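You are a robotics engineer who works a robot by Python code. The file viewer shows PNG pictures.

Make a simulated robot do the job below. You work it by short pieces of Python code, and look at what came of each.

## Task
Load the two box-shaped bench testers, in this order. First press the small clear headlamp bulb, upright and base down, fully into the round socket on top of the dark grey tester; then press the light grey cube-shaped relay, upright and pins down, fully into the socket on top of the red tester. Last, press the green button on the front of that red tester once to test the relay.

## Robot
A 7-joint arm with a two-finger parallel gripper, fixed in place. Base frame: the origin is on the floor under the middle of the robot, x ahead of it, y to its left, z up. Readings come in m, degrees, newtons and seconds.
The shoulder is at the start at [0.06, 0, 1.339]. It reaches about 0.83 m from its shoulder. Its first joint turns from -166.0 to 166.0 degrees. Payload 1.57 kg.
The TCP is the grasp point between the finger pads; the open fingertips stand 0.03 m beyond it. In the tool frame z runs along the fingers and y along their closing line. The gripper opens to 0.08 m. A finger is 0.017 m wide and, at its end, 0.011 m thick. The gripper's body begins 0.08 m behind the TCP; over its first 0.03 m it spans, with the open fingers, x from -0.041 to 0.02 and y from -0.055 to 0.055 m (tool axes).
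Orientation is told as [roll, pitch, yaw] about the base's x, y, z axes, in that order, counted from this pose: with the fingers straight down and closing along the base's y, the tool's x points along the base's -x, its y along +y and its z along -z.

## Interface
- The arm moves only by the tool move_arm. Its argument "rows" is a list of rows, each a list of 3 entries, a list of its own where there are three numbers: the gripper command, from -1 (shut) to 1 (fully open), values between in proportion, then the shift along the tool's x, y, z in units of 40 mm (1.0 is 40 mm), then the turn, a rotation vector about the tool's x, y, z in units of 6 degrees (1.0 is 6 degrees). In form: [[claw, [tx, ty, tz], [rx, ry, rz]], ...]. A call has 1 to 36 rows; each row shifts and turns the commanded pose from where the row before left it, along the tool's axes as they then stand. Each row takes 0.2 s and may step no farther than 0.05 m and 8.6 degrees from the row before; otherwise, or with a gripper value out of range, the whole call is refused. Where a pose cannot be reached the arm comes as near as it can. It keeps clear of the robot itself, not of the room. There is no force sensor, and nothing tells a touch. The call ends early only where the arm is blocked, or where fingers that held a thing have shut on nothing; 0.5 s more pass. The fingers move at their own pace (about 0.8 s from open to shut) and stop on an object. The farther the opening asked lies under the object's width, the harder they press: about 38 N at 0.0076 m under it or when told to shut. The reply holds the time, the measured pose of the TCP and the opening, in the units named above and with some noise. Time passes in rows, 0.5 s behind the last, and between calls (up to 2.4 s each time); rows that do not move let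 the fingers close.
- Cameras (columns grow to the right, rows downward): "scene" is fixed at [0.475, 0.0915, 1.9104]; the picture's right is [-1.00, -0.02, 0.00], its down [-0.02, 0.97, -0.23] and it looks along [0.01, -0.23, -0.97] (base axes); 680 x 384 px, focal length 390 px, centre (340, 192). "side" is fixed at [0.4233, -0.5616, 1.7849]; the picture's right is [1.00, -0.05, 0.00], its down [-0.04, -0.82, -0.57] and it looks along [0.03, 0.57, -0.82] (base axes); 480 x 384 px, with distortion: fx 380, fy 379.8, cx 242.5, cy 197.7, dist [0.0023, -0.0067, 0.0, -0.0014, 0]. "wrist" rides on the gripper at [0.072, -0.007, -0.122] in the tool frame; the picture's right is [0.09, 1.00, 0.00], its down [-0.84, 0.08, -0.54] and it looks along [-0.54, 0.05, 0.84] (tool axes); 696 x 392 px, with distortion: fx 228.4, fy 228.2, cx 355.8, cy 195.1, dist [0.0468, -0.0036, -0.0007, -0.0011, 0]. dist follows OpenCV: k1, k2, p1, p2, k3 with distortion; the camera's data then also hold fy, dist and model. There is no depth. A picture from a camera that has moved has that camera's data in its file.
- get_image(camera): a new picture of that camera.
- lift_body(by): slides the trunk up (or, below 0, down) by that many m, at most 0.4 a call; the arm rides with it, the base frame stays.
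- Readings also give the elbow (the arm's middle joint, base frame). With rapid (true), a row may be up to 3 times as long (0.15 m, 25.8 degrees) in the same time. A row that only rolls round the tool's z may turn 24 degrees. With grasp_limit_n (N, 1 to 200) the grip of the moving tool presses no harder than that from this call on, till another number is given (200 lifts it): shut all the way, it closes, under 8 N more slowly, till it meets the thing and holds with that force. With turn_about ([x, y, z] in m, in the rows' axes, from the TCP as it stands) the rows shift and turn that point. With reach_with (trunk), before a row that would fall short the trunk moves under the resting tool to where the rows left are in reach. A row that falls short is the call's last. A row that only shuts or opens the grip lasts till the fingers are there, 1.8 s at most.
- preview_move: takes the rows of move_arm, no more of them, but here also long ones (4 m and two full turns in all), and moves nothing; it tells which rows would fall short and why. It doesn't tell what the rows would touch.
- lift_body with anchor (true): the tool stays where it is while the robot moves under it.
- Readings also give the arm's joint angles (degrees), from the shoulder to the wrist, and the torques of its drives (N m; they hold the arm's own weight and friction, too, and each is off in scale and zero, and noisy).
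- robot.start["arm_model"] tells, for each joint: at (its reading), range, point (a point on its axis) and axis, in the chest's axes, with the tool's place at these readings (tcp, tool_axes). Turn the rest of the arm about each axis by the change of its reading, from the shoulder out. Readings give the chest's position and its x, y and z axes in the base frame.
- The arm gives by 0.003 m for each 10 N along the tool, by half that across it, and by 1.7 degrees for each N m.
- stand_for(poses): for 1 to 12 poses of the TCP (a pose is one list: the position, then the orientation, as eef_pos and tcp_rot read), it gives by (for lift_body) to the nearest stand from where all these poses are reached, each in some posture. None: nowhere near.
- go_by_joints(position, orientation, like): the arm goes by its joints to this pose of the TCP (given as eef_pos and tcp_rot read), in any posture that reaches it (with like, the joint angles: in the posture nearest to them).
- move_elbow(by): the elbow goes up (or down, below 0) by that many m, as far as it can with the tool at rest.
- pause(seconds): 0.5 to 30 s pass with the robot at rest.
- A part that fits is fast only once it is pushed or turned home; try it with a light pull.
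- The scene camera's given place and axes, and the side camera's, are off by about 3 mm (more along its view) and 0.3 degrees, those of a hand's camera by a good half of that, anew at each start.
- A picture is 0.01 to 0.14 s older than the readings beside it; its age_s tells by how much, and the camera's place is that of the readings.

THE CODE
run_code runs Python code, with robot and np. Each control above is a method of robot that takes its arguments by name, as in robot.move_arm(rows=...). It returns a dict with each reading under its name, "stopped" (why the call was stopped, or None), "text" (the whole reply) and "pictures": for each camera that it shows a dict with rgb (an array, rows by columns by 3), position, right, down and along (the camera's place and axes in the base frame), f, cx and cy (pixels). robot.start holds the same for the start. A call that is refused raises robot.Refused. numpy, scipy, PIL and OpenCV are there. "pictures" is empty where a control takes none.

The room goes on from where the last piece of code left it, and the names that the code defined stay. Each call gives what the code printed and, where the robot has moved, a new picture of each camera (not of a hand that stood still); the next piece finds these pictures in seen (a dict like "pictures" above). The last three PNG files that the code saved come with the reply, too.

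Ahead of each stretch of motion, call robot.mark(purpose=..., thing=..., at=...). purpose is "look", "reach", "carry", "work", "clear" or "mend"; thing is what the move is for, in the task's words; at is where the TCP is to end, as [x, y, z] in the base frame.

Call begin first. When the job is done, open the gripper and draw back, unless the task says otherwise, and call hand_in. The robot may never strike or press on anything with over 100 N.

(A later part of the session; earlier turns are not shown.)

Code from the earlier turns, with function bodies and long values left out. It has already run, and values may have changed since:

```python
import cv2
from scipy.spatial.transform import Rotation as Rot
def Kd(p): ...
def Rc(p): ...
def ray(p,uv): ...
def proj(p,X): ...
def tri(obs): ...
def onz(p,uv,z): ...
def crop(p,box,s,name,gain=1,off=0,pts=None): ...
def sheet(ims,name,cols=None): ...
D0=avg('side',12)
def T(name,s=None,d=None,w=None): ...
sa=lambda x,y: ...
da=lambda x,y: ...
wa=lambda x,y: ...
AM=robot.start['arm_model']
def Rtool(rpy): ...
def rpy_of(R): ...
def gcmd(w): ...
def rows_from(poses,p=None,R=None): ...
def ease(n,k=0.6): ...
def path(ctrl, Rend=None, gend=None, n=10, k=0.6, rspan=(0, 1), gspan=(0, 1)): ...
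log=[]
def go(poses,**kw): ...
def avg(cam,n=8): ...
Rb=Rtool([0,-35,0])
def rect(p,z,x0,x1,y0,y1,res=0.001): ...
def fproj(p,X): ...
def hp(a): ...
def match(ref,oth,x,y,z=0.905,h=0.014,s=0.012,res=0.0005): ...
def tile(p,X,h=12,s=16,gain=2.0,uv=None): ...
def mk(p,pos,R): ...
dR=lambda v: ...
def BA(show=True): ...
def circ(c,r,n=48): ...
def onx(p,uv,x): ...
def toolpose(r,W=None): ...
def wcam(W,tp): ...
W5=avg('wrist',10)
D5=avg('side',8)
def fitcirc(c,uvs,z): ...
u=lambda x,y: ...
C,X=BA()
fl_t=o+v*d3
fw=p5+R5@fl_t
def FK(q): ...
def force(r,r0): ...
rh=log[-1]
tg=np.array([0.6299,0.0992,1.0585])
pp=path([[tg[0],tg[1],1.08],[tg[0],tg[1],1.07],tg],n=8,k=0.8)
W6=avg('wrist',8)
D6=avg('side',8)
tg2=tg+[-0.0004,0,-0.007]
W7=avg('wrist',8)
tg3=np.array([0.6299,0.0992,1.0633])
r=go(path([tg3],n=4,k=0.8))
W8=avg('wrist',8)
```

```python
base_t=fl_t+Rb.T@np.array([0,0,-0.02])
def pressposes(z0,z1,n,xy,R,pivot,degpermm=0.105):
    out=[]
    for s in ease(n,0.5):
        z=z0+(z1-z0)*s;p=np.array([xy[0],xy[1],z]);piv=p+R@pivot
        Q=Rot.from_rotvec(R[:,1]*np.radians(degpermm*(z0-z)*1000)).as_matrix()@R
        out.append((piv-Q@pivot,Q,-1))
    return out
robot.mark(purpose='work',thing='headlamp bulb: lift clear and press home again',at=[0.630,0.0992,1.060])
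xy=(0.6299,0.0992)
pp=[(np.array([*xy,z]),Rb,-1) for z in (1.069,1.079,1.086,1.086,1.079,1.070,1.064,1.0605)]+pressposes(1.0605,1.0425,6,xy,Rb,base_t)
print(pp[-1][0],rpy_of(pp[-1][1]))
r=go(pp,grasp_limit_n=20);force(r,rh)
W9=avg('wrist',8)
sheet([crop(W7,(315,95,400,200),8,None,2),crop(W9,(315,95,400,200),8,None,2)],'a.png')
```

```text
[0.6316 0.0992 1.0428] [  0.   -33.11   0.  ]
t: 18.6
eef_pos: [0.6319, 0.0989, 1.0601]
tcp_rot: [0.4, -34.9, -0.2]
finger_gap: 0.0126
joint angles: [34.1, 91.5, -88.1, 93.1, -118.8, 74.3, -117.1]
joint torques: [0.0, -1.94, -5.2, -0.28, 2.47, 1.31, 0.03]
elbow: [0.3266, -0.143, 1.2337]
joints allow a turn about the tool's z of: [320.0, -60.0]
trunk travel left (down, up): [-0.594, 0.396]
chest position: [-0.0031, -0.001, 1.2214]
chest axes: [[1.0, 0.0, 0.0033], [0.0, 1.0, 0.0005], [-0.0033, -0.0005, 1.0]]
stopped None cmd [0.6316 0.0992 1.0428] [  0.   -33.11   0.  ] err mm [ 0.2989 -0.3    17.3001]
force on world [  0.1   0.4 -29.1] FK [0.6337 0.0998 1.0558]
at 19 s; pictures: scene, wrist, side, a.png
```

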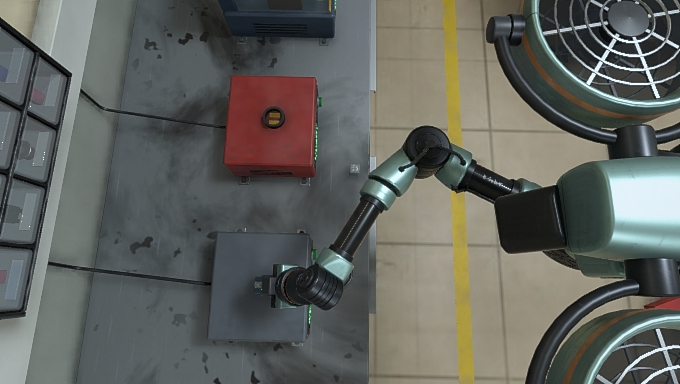

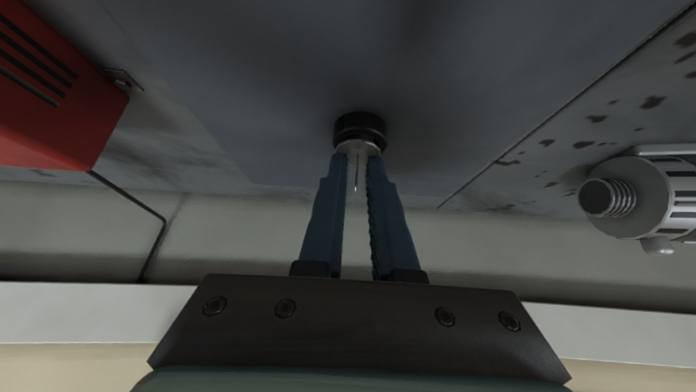

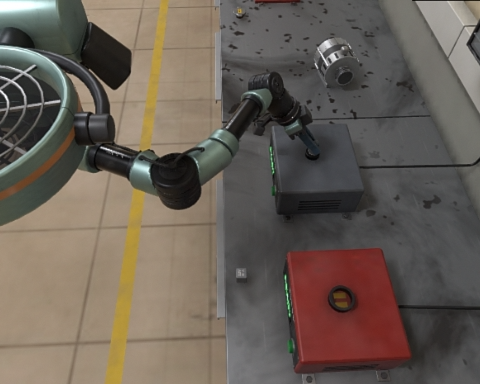

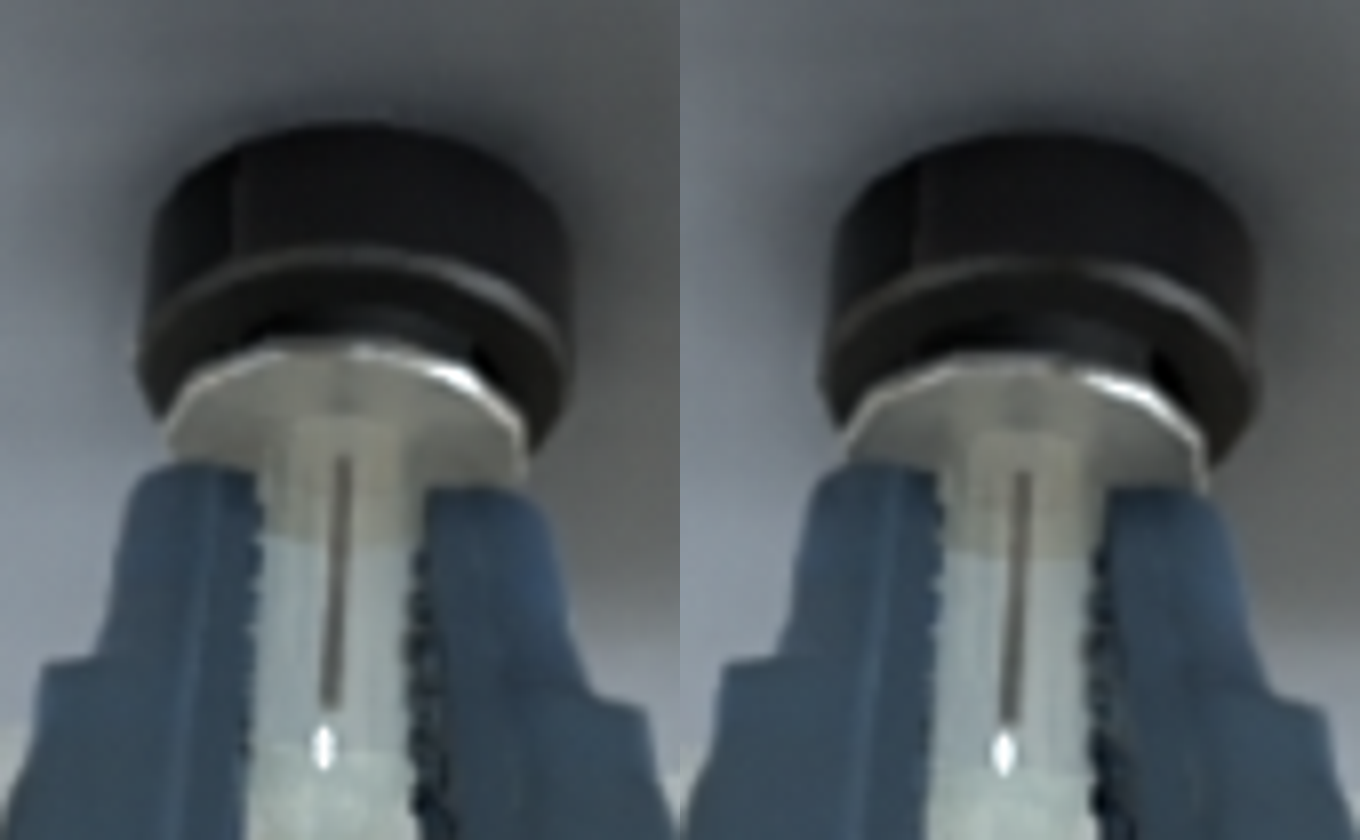

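```python
tg3=np.array([0.6307,0.0992,1.0600])
robot.mark(purpose='work',thing='headlamp bulb: light pull to check the fit',at=[0.631,0.0992,1.059])
r=go(path([tg3],Rb,n=6,k=1.0));force(r,rh)
W10=avg('wrist',8)
sheet([crop(W9,(315,95,400,200),8,None,2),crop(W10,(315,95,400,200),8,None,2)],'a.png')
def shift(A,B,box,s=6):
    up=lambda a:cv2.resize(np.asarray(a,np.float32).mean(2),None,fx=10,fy=10,interpolation=cv2.INTER_CUBIC)
    a=up(A['rgb'][box[1]:box[3],box[0]:box[2]]);b=up(B['rgb'][box[1]-s:box[3]+s,box[0]-s:box[2]+s])
    Cc=cv2.matchTemplate(b,a,cv2.TM_CCOEFF_NORMED);i,j=np.unravel_index(Cc.argmax(),Cc.shape);return np.array([j,i])/10-s
for n,W in (('7',W7),('8',W8),('9',W9),('10',W10)):
    print(n,'socket',shift(W6,W,(330,105,390,130)),'bulb',shift(W6,W,(354,148,362,158)))
```

```text
t: 19.9
eef_pos: [0.6315, 0.099, 1.0602]
tcp_rot: [0.2, -35.2, -0.1]
finger_gap: 0.0128
joint angles: [34.6, 92.0, -88.2, 94.2, -118.8, 74.4, -116.4]
joint torques: [-0.62, 11.28, 5.97, -0.67, -0.47, -0.06, -0.07]
elbow: [0.3271, -0.1444, 1.234]
joints allow a turn about the tool's z of: [320.0, -60.0]
trunk travel left (down, up): [-0.594, 0.396]
chest position: [-0.0002, -0.0008, 1.2215]
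chest axes: [[1.0, 0.0, 0.0001], [0.0, 1.0, 0.0], [-0.0001, 0.0, 1.0]]
stopped None cmd [0.6307 0.0992 1.06  ] [  0. -35.   0.] err mm [ 0.8 -0.2  0.2]
force on world [-1.2  0.1  0.3] FK [0.6308 0.0991 1.0586]
7 socket [-0.2  0.4] bulb [0.  0.2]
8 socket [ 0.1 -3.3] bulb [0.  0.4]
9 socket [0.3 1.3] bulb [-0.2  2. ]
10 socket [0.3 1.6] bulb [-0.1  2.2]
at 20 s; pictures: scene, wrist, side, a.png
```

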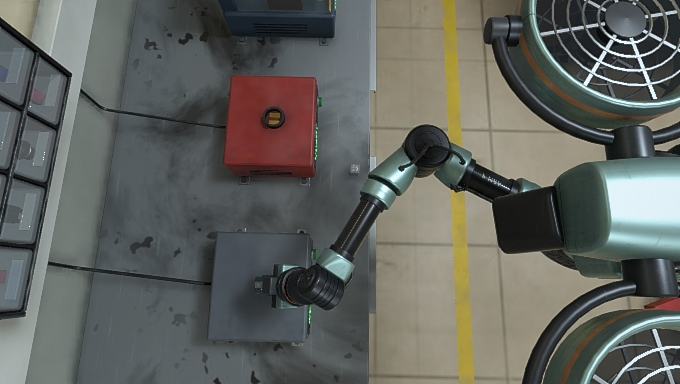

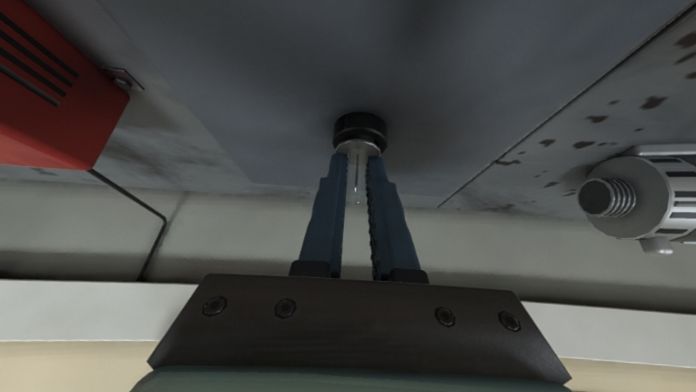

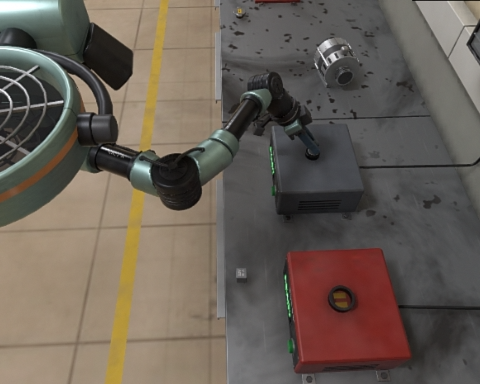

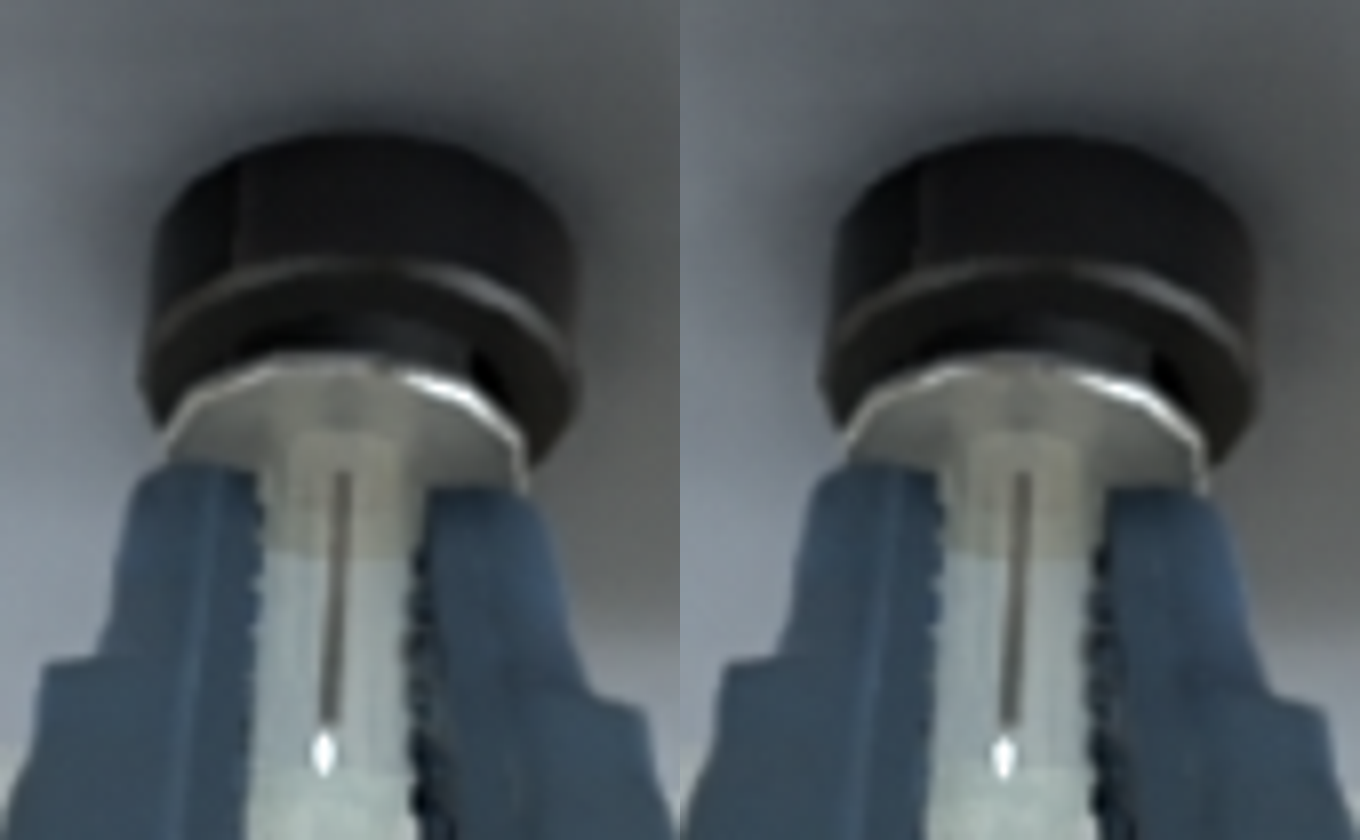

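```python
r=go(path([tg3+[0,0,0.0015]],Rb,n=2,k=0));force(r,rh)
W11=avg('wrist',8)
sheet([crop(W10,(315,95,400,200),8,None,2),crop(W11,(315,95,400,200),8,None,2)],'a.png')
for n,W in (('10',W10),('11',W11)):
    print(n,'socket',shift(W6,W,(330,105,390,130)),'bulb',shift(W6,W,(354,148,362,158)))
```

```text
t: 20.6
eef_pos: [0.6301, 0.0986, 1.0609]
tcp_rot: [0.2, -35.1, -0.1]
finger_gap: 0.0128
joint angles: [34.6, 92.2, -88.0, 94.1, -118.5, 74.5, -116.6]
joint torques: [-0.28, 11.24, 6.05, -0.16, -0.55, -0.25, -0.05]
elbow: [0.3249, -0.1477, 1.2344]
joints allow a turn about the tool's z of: [320.0, -60.0]
trunk travel left (down, up): [-0.594, 0.396]
chest position: [-0.0001, -0.0009, 1.2217]
chest axes: [[1.0, 0.0, 0.0], [0.0, 1.0, 0.0001], [0.0, -0.0001, 1.0]]
stopped None cmd [0.6307 0.0992 1.0615] [  0. -35.   0.] err mm [-0.6 -0.6 -0.6]
force on world [-2.3 -0.1  0.8] FK [0.631 0.099 1.061]
10 socket [0.3 1.6] bulb [-0.1  2.2]
11 socket [ 0.8 -0.8] bulb [-0.1  2.2]
at 21 s; pictures: scene, wrist, side, a.png
```

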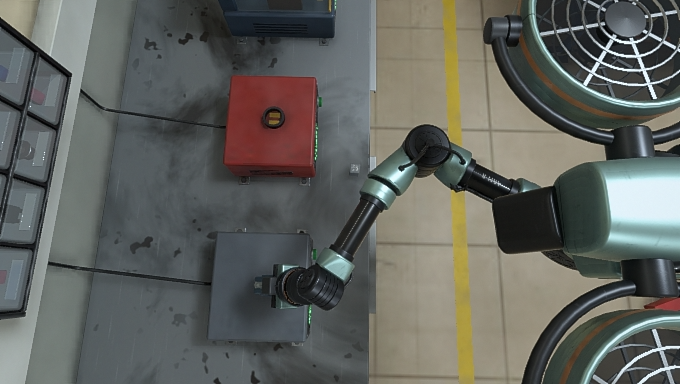

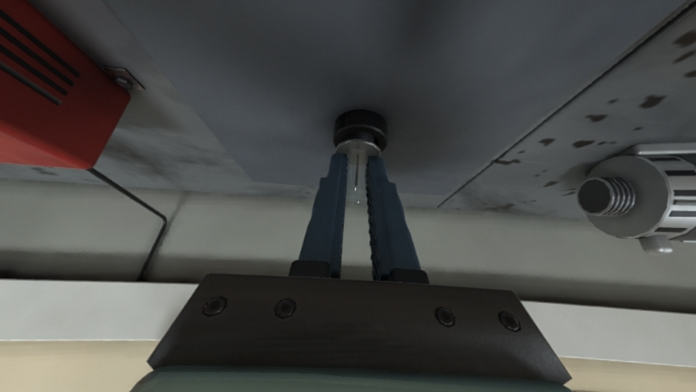

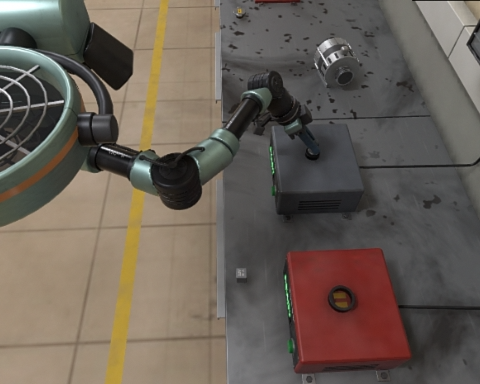

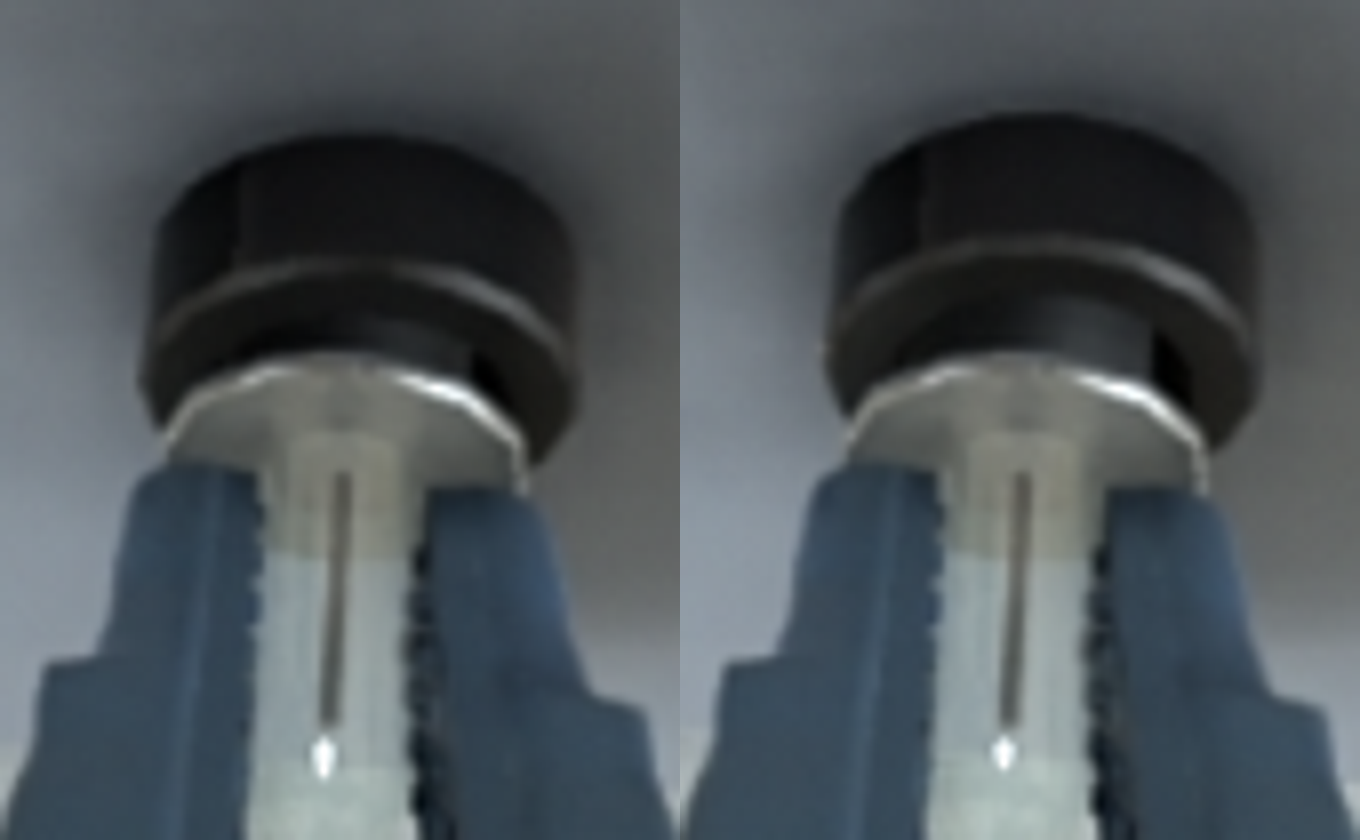

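```python
print([list(l['pictures']) for l in log])
c5=C['W5'];u=lambda x,y:(305+x/10,75+y/10);g=X['gsock']
print('outer foot',onx(c5,u(545,18),g[0]-0.0195),'rim near',onx(c5,u(545,160),g[0]-0.0195),'inner floor far',onx(c5,u(545,350),g[0]+0.01335))
print('bulb base bottom near edge at hover',onx(c5,u(540,445),fw[0]-0.0105),'flange',fw)
print('socket shift hover->seat px',shift(W5,W6,(335,74,385,96),s=40))
for dz in (0.027,0.028,0.029,0.030,0.031):
    print(dz,fproj(c5,g+[-0.0195,0,dz-0.005])-fproj(c5,g+[-0.0195,0,-0.005]))
D11=avg('side',8)
ims=[crop(p,(262,138,286,200),12,None,1.5) for p in (D0,D5,D6,D11)]
ims+=[crop(l['pictures']['side'],(262,138,286,200),12,None,1.5) for l in log[-5:] if 'side' in l['pictures']]
sheet(ims,'a.png')
crop(W5,(330,72,392,135),16,'b.png',5)
```

```text
[[], [], [], [], [], [], [], [], [], []]
outer foot [0.6205 0.0979 1.0099] rim near [0.6205 0.0984 1.0227] inner floor far [0.6533 0.1007 1.0086]
bulb base bottom near edge at hover [0.6294 0.0996 1.0389] flange [0.6399 0.1008 1.0583]
socket shift hover->seat px [-0.9 33.8]
0.027 [[-1.6331 31.5711]]
0.028 [[-1.6976 32.8149]]
0.029 [[-1.7624 34.0645]]
0.03 [[-1.8275 35.3198]]
0.031 [[-1.893 36.581]]
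at 21 s; pictures: a.png, b.png
```

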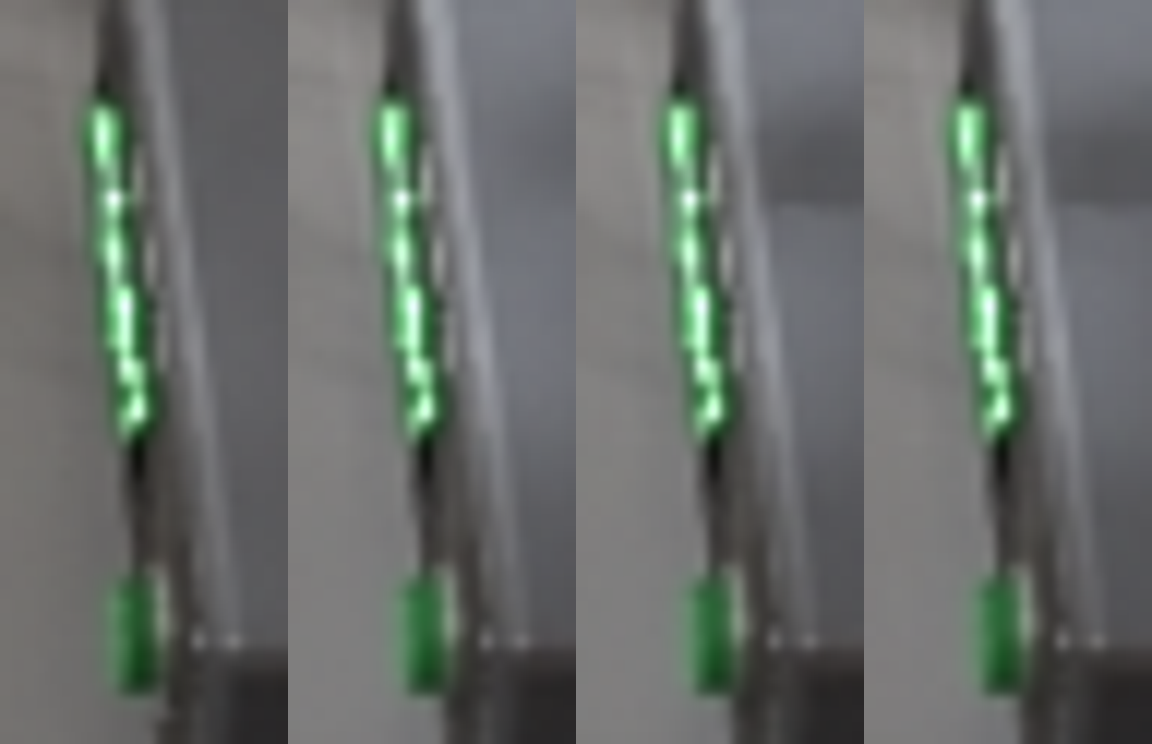

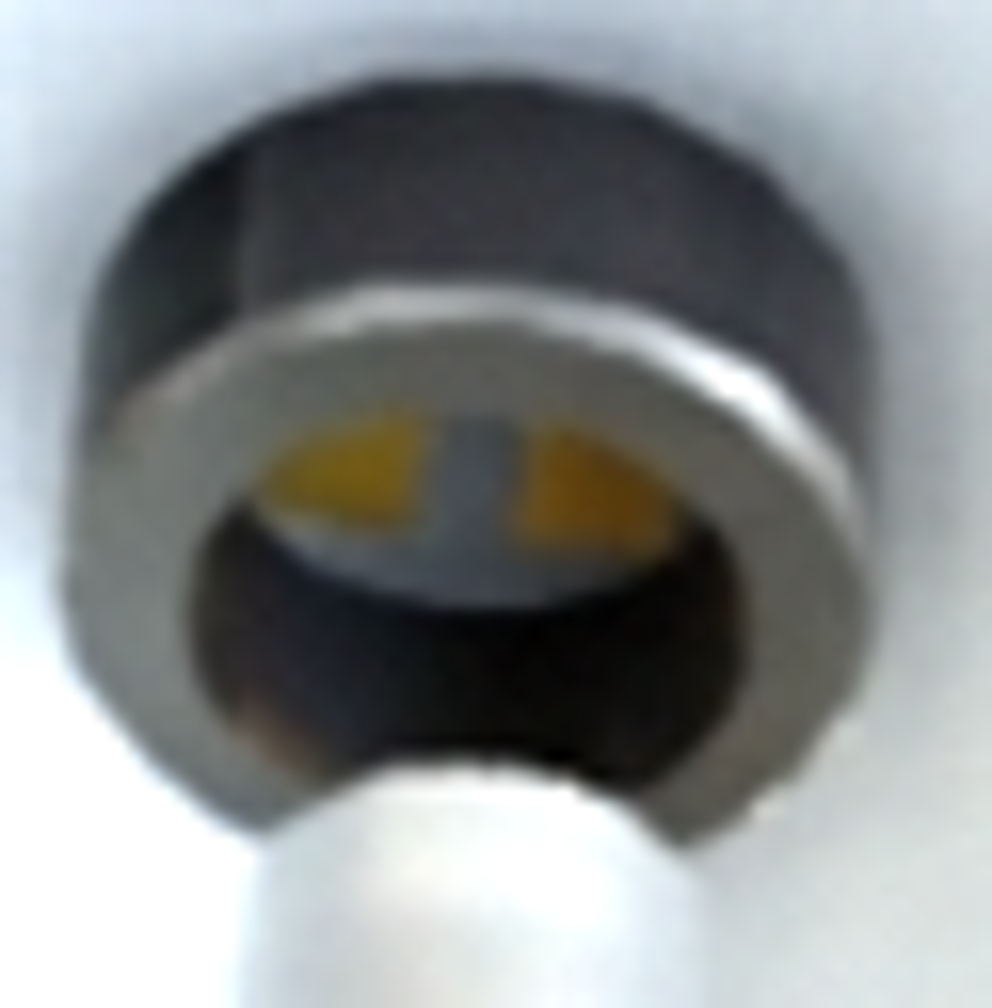

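```python
robot.mark(purpose='work',thing='headlamp bulb: lift clear and press home again',at=[0.630,0.0994,1.059])
xy=(0.6299,0.0994)
pp=[(np.array([*xy,z]),Rb,-1) for z in (1.070,1.088,1.104,1.108,1.100,1.085,1.072,1.064,1.0605,1.059)]+pressposes(1.059,1.0540,3,xy,Rb,base_t)
r=go(pp,grasp_limit_n=12);force(r,rh)
W12=avg('wrist',8)
sheet([crop(W10,(315,95,400,200),8,None,2),crop(W12,(315,95,400,200),8,None,2)],'a.png')
for n,W in (('10',W10),('12',W12)):
    print(n,'socket',shift(W6,W,(330,105,390,130)),'bulb',shift(W6,W,(354,148,362,158)))
```

```text
t: 23.4
eef_pos: [0.6304, 0.0985, 1.0588]
tcp_rot: [0.2, -35.2, 0.0]
finger_gap: 0.013
joint angles: [34.5, 92.5, -88.9, 94.0, -118.4, 73.6, -116.2]
joint torques: [-0.65, 6.88, 2.48, -0.27, 0.23, 0.1, 0.05]
elbow: [0.3229, -0.1446, 1.2339]
joints allow a turn about the tool's z of: [320.0, -60.0]
trunk travel left (down, up): [-0.594, 0.396]
chest position: [-0.0001, 0.0001, 1.2226]
chest axes: [[1.0, 0.0, 0.0009], [0.0, 1.0, 0.0002], [-0.0009, -0.0002, 1.0]]
stopped None cmd [0.6304 0.0994 1.0541] [  0.    -34.475   0.   ] err mm [ 0.0285 -0.9     4.7111]
force on world [ 0.1  0.9 -9.5] FK [0.6316 0.0998 1.0584]
10 socket [0.3 1.6] bulb [-0.1  2.2]
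12 socket [0.5 1.6] bulb [-0.1  2.2]
at 23 s; pictures: scene, wrist, side, a.png
```

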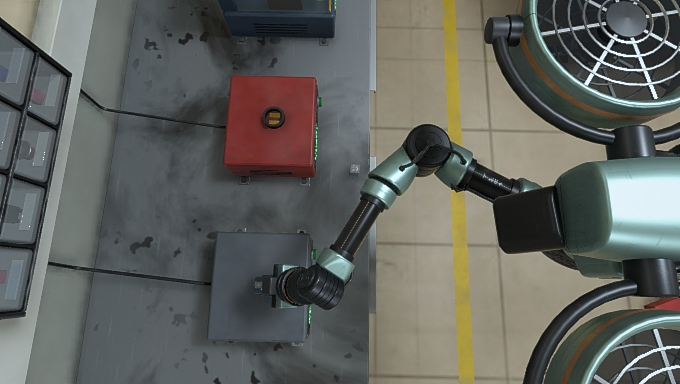

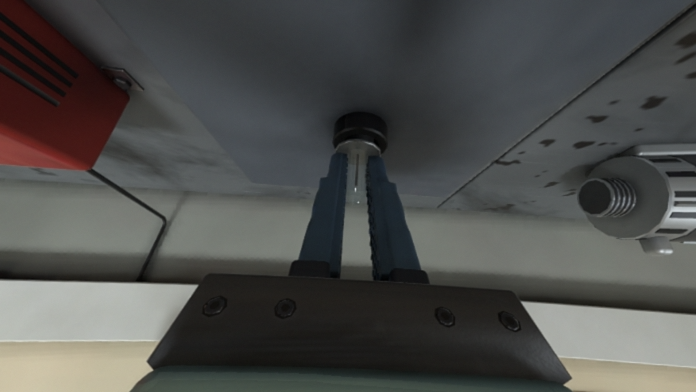

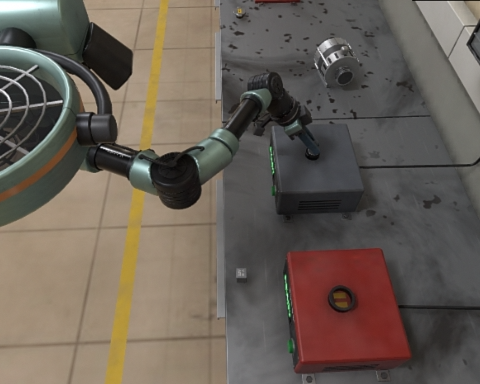

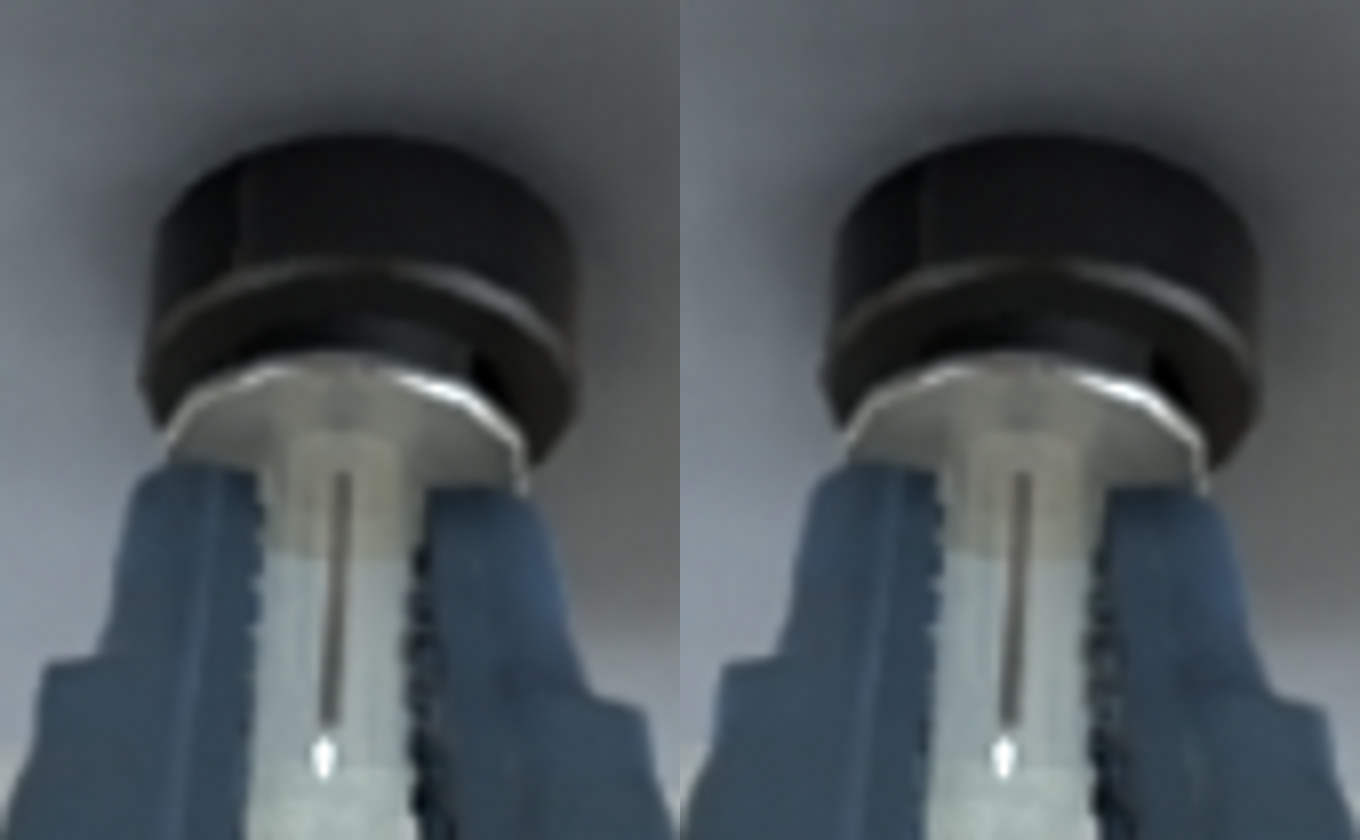

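```python
robot.mark(purpose='work',thing='headlamp bulb: light pull to check the fit',at=[0.630,0.0994,1.0625])
pp=path([[0.6302,0.0994,1.0585]],Rb,n=4,k=0)+[(np.array([0.6302,0.0994,z]),Rb,-1) for z in (1.0595,1.0605,1.0615,1.0625)]
r=go(pp,grasp_limit_n=1);force(r,rh)
W13=avg('wrist',8)
sheet([crop(W12,(315,95,400,200),8,None,2),crop(W13,(315,95,400,200),8,None,2)],'a.png')
for n,W in (('12',W12),('13',W13)):
    print(n,'socket',shift(W6,W,(330,105,390,130)),'bulb',shift(W6,W,(354,148,362,158)))
```

```text
t: 25.5
eef_pos: [0.6311, 0.0993, 1.0621]
tcp_rot: [0.2, -34.7, 0.0]
finger_gap: 0.0132
joint angles: [34.3, 93.0, -88.6, 93.4, -117.4, 74.0, -116.8]
joint torques: [-0.51, 11.26, 6.05, -0.79, -0.61, -0.21, 0.03]
elbow: [0.3247, -0.1449, 1.2386]
joints allow a turn about the tool's z of: [320.0, -60.0]
trunk travel left (down, up): [-0.594, 0.396]
chest position: [0.0001, -0.0005, 1.2221]
chest axes: [[1.0, 0.0, 0.0], [0.0, 1.0, 0.0], [0.0, 0.0, 1.0]]
stopped None cmd [0.6302 0.0994 1.0625] [  0. -35.   0.] err mm [ 0.9 -0.1 -0.4]
force on world [-0.4  0.2  0.1] FK [0.6321 0.099  1.0615]
12 socket [0.5 1.6] bulb [-0.1  2.2]
13 socket [ 0.8 -2.9] bulb [-0.1  2.2]
at 26 s; pictures: scene, wrist, side, a.png
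```

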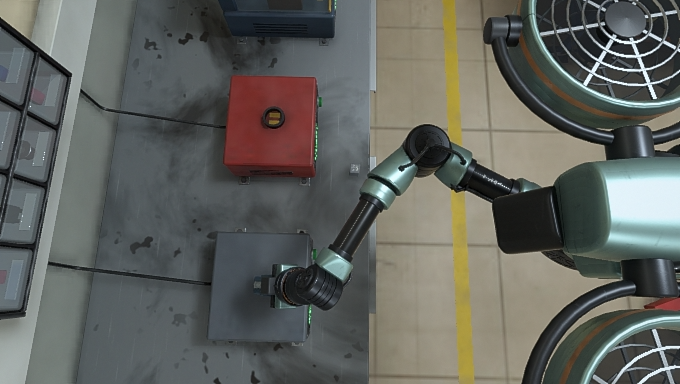

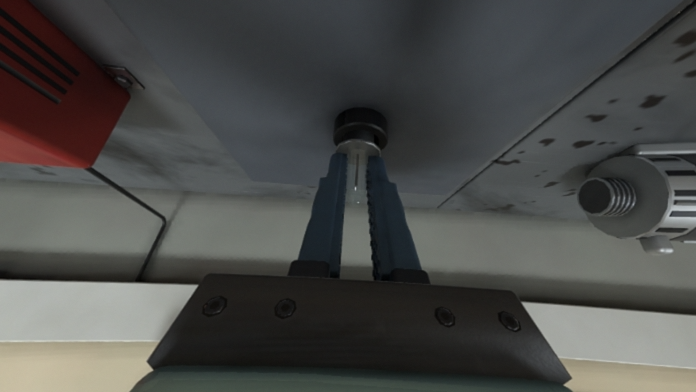

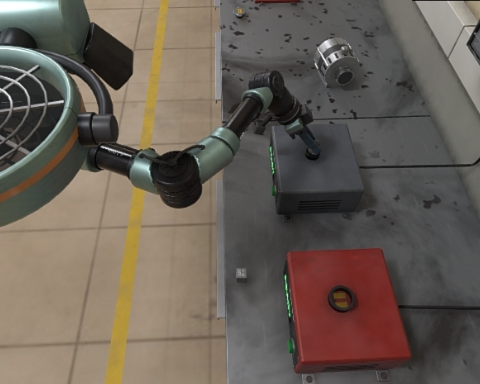

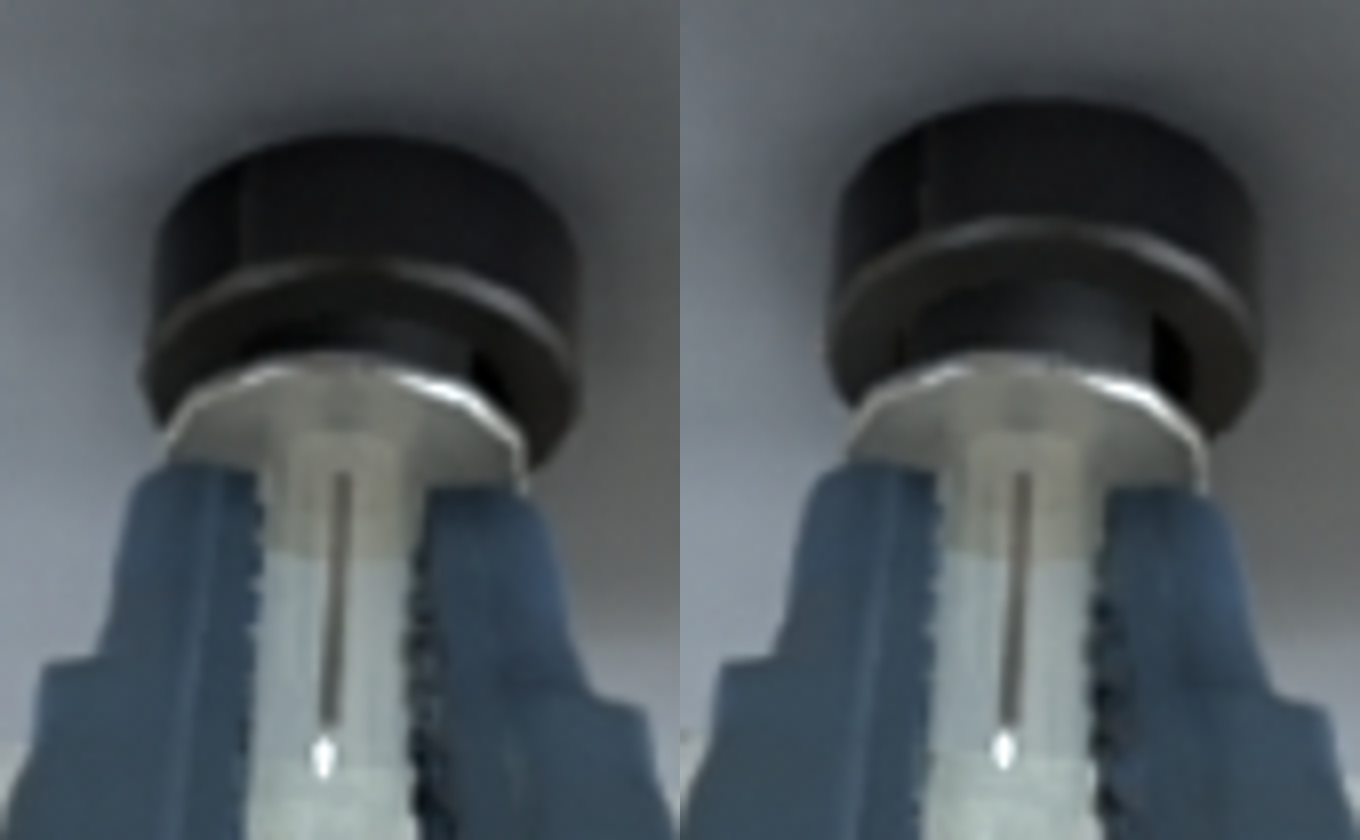

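```python
D13=avg('side',16);S13=avg('scene',8)
cD=lambda p:mk(p,C['D']['position'],Rc(C['D']));cS=lambda p:mk(p,C['S']['position'],Rc(C['S']))
g=X['gsock']
def model(z):return np.vstack([circ(g,0.0195),circ([g[0],g[1],z],0.0155),[[g[0],g[1],z+0.039]]])
sheet([crop(D0,(298,132,330,164),22,None,2.6,pts=fproj(C['D'],circ(g,0.0195))),crop(D6,(298,132,330,164),22,None,2.3,pts=fproj(C['D'],model(1.029))),crop(D13,(298,132,330,164),22,None,2.3,pts=fproj(C['D'],model(1.0322))),crop(S13,(245,269,277,301),22,None,2,pts=fproj(C['S'],model(1.0322)))],'a.png',2)
```

```text
at 26 s; pictures: a.png
```

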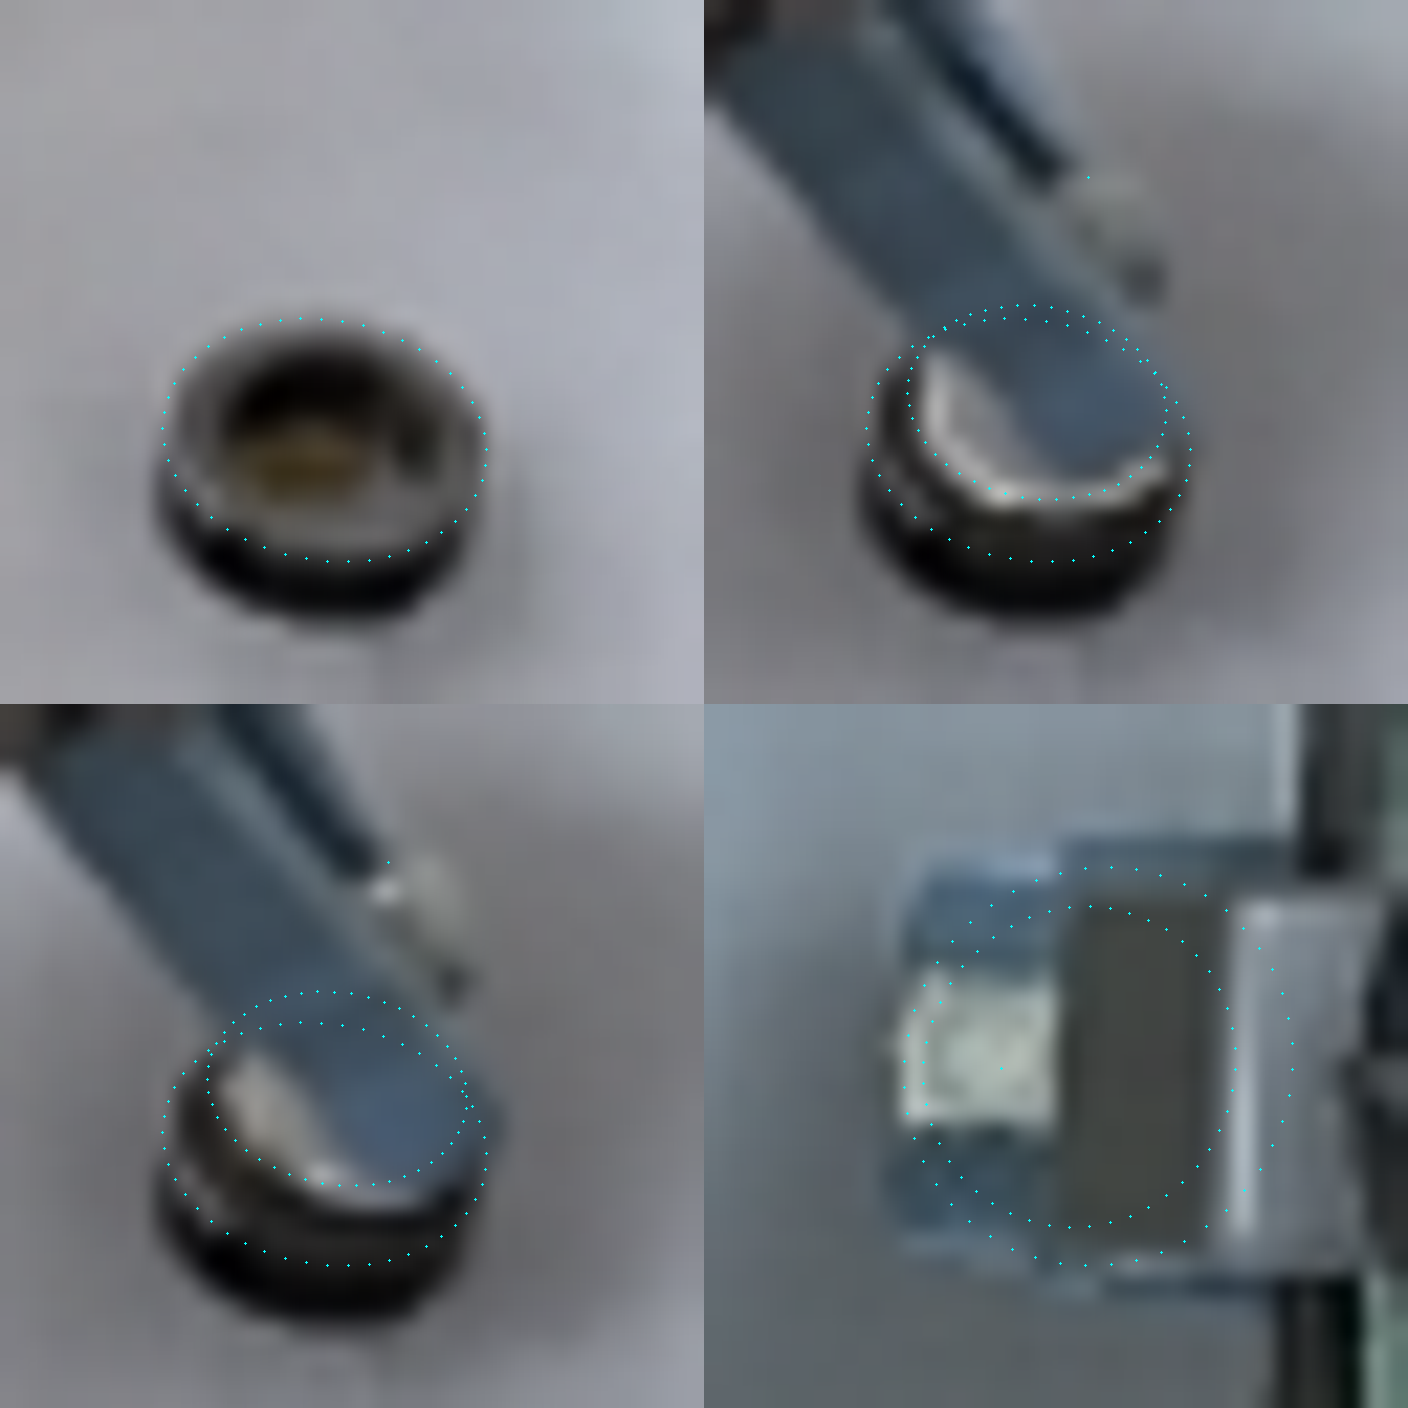

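```python
robot.mark(purpose='work',thing='headlamp bulb: lift clear and press home again',at=[0.6283,0.1003,1.059])
xy=(0.6283,0.1003)
pp=[(np.array([*xy,z]),Rb,-1) for z in (1.070,1.088,1.102,1.104,1.096,1.082,1.070,1.063,1.0595,1.058)]
r=go(pp,grasp_limit_n=8);force(r,rh)
W14=avg('wrist',6);D14=avg('side',8);S14=avg('scene',8)
print('socket',shift(W6,W14,(330,105,390,130)),'bulb',shift(W6,W14,(354,148,362,158)))
if r['stopped'] is None and r['eef_pos'][2]<1.062:
    pp=pressposes(1.059,1.033,7,xy,Rb,base_t);pp+=[pp[-1]]*4
    r=go(pp,grasp_limit_n=2);force(r,rh)
W15=avg('wrist',8)
print('socket',shift(W6,W15,(330,105,390,130),s=10),'bulb',shift(W6,W15,(354,148,362,158)))
sheet([crop(W14,(315,95,400,200),8,None,2),crop(W15,(315,95,400,200),8,None,2)],'a.png')
sheet([crop(D14,(298,132,330,164),22,None,2.3,pts=fproj(C['D'],model(1.029))),crop(S14,(245,269,277,301),22,None,2,pts=fproj(C['S'],model(1.029)))],'b.png',2)
```

```text
t: 27.8
eef_pos: [0.6298, 0.0987, 1.0602]
tcp_rot: [0.2, -34.9, 0.0]
finger_gap: 0.0132
joint angles: [34.5, 92.9, -88.5, 94.1, -117.8, 74.1, -116.3]
joint torques: [-0.48, 8.92, 4.37, 0.0, -0.17, -0.08, 0.01]
elbow: [0.3234, -0.1459, 1.2323]
joints allow a turn about the tool's z of: [320.0, -60.0]
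trunk travel left (down, up): [-0.594, 0.396]
chest position: [-0.0012, 0.0007, 1.2193]
chest axes: [[1.0, 0.0, 0.0004], [0.0, 1.0, 0.0001], [-0.0004, -0.0001, 1.0]]
stopped None cmd [0.6283 0.1003 1.058 ] [  0. -35.   0.] err mm [ 1.5 -1.6  2.2]
force on world [-1.6  0.5 -4.2] FK [0.6303 0.1001 1.0592]
socket [-0.5  2.4] bulb [-0.1  2.2]
t: 29.9
eef_pos: [0.6315, 0.1003, 1.0604]
tcp_rot: [0.1, -34.7, 0.0]
finger_gap: 0.0135
joint angles: [33.8, 93.3, -88.9, 92.9, -117.2, 73.7, -116.8]
joint torques: [-1.59, 8.56, 4.03, -0.81, -0.24, -0.36, 0.04]
elbow: [0.3273, -0.1413, 1.2383]
joints allow a turn about the tool's z of: [320.0, -60.0]
trunk travel left (down, up): [-0.594, 0.396]
chest position: [-0.0023, -0.0003, 1.2181]
chest axes: [[1.0, 0.0, 0.0015], [0.0, 1.0, 0.0004], [-0.0015, -0.0004, 1.0]]
stopped in row 8: the arm was blocked; the commanded pose is now the measured one
stopped stopped in row 8: the arm was blocked; the commanded pose is now the measured one cmd [0.6308 0.1003 1.0334] [  0.   -32.27   0.  ] err mm [ 0.7398  0.     26.9849]
force on world [ 2.7  2.4 -6.7] FK [0.6335 0.1015 1.0577]
socket [-1.9 -0.2] bulb [-0.2  2.1]
at 30 s; pictures: scene, wrist, side, a.png, b.png
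```

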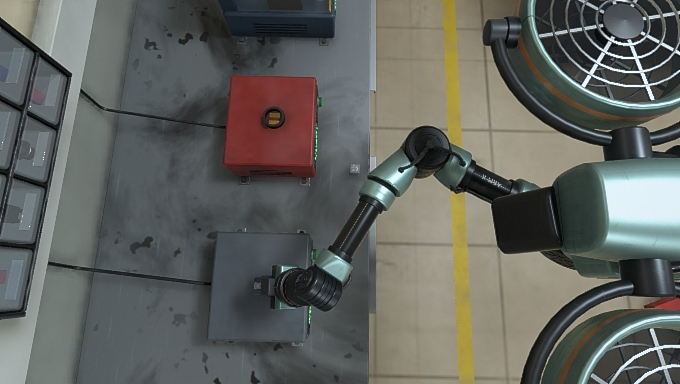

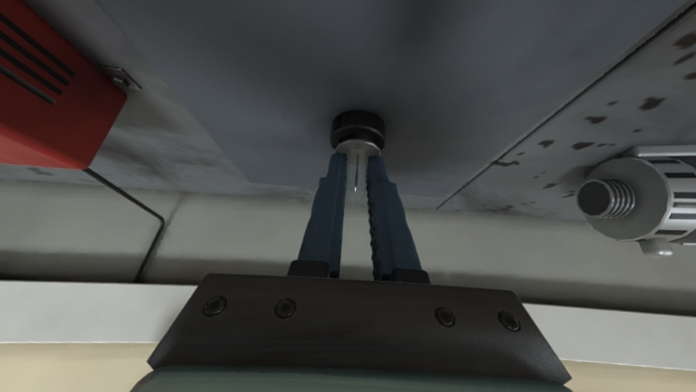

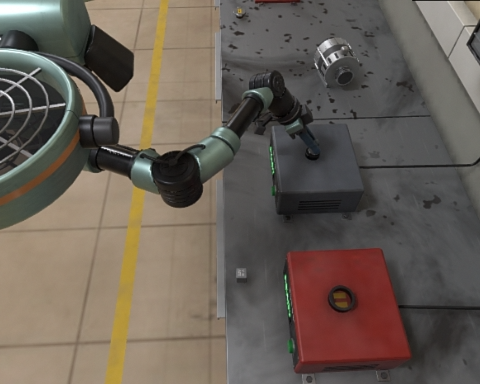

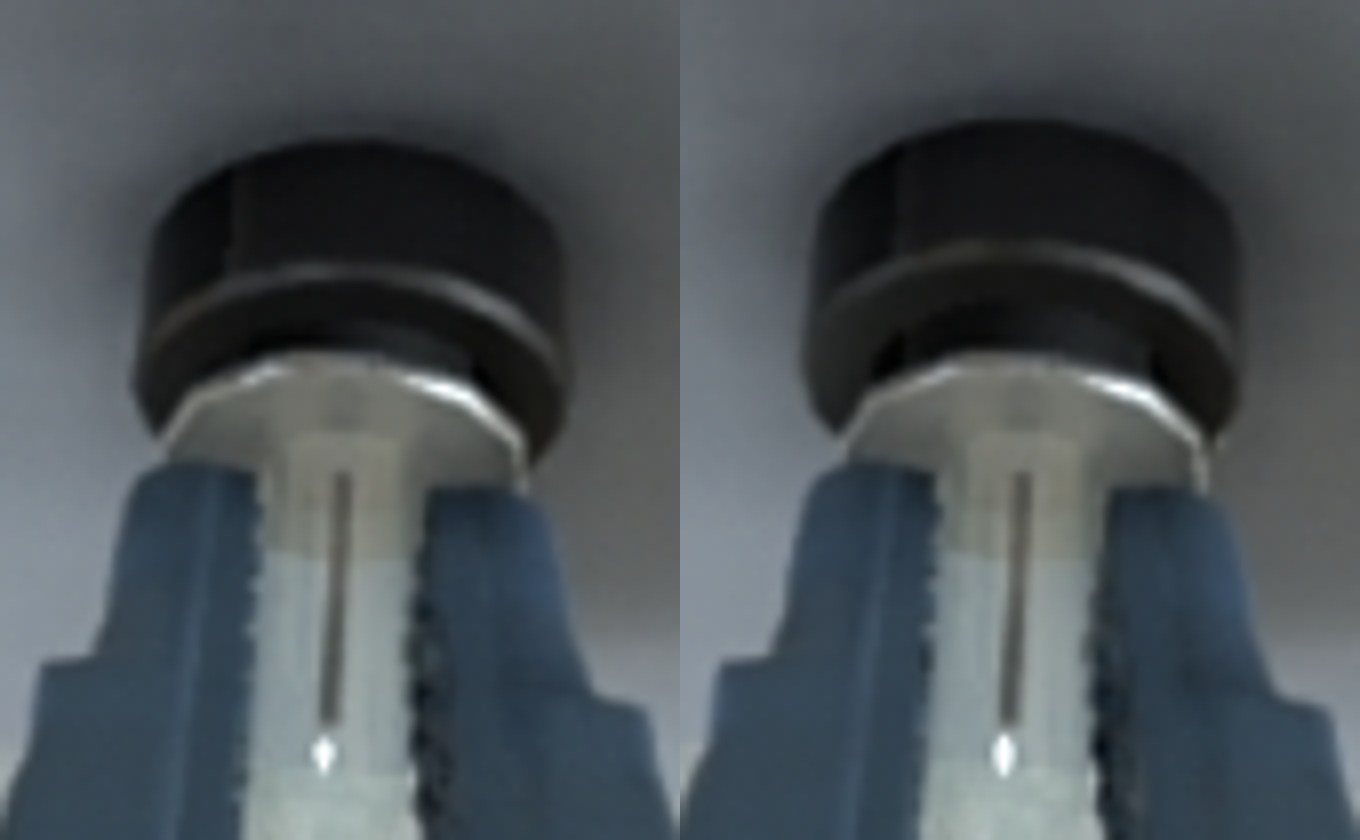

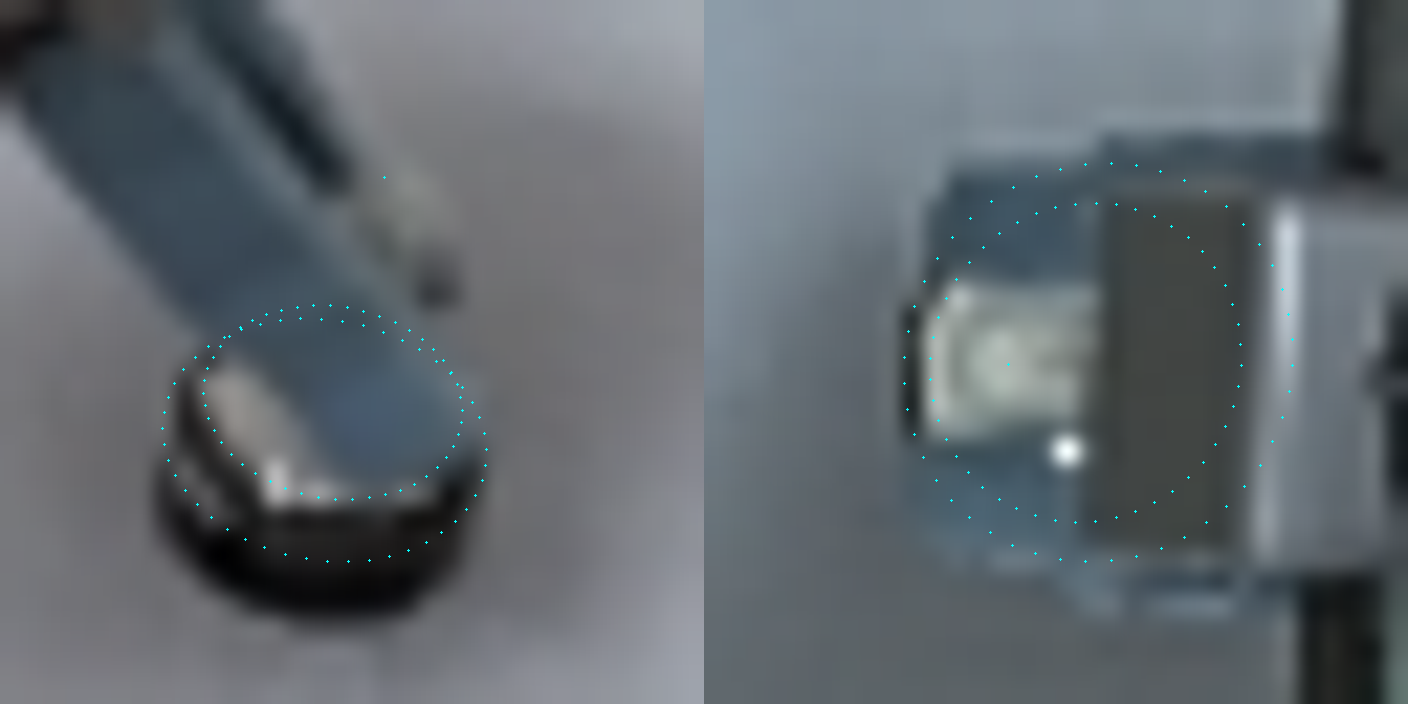

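```python
D15=avg('side',10);S15=avg('scene',10);W15b=avg('wrist',8)
print(W15b['position'],W15['position'],W14['position'])
print('socket',shift(W6,W15b,(330,105,390,130),s=10),'bulb',shift(W6,W15b,(354,148,362,158)))
sheet([crop(D15,(298,132,330,164),22,None,2.3,pts=fproj(C['D'],model(1.029))),crop(S15,(245,269,277,301),22,None,2,pts=fproj(C['S'],model(1.029)))],'b.png',2)
crop(W15b,(315,100,400,215),9,'a.png',3)
```

```text
[0.5042 0.0947 1.1183] [0.5042 0.0947 1.1183] [0.5004 0.092  1.1173]
socket [-1.9 -0.2] bulb [-0.2  2.1]
at 30 s; pictures: b.png, a.png
```

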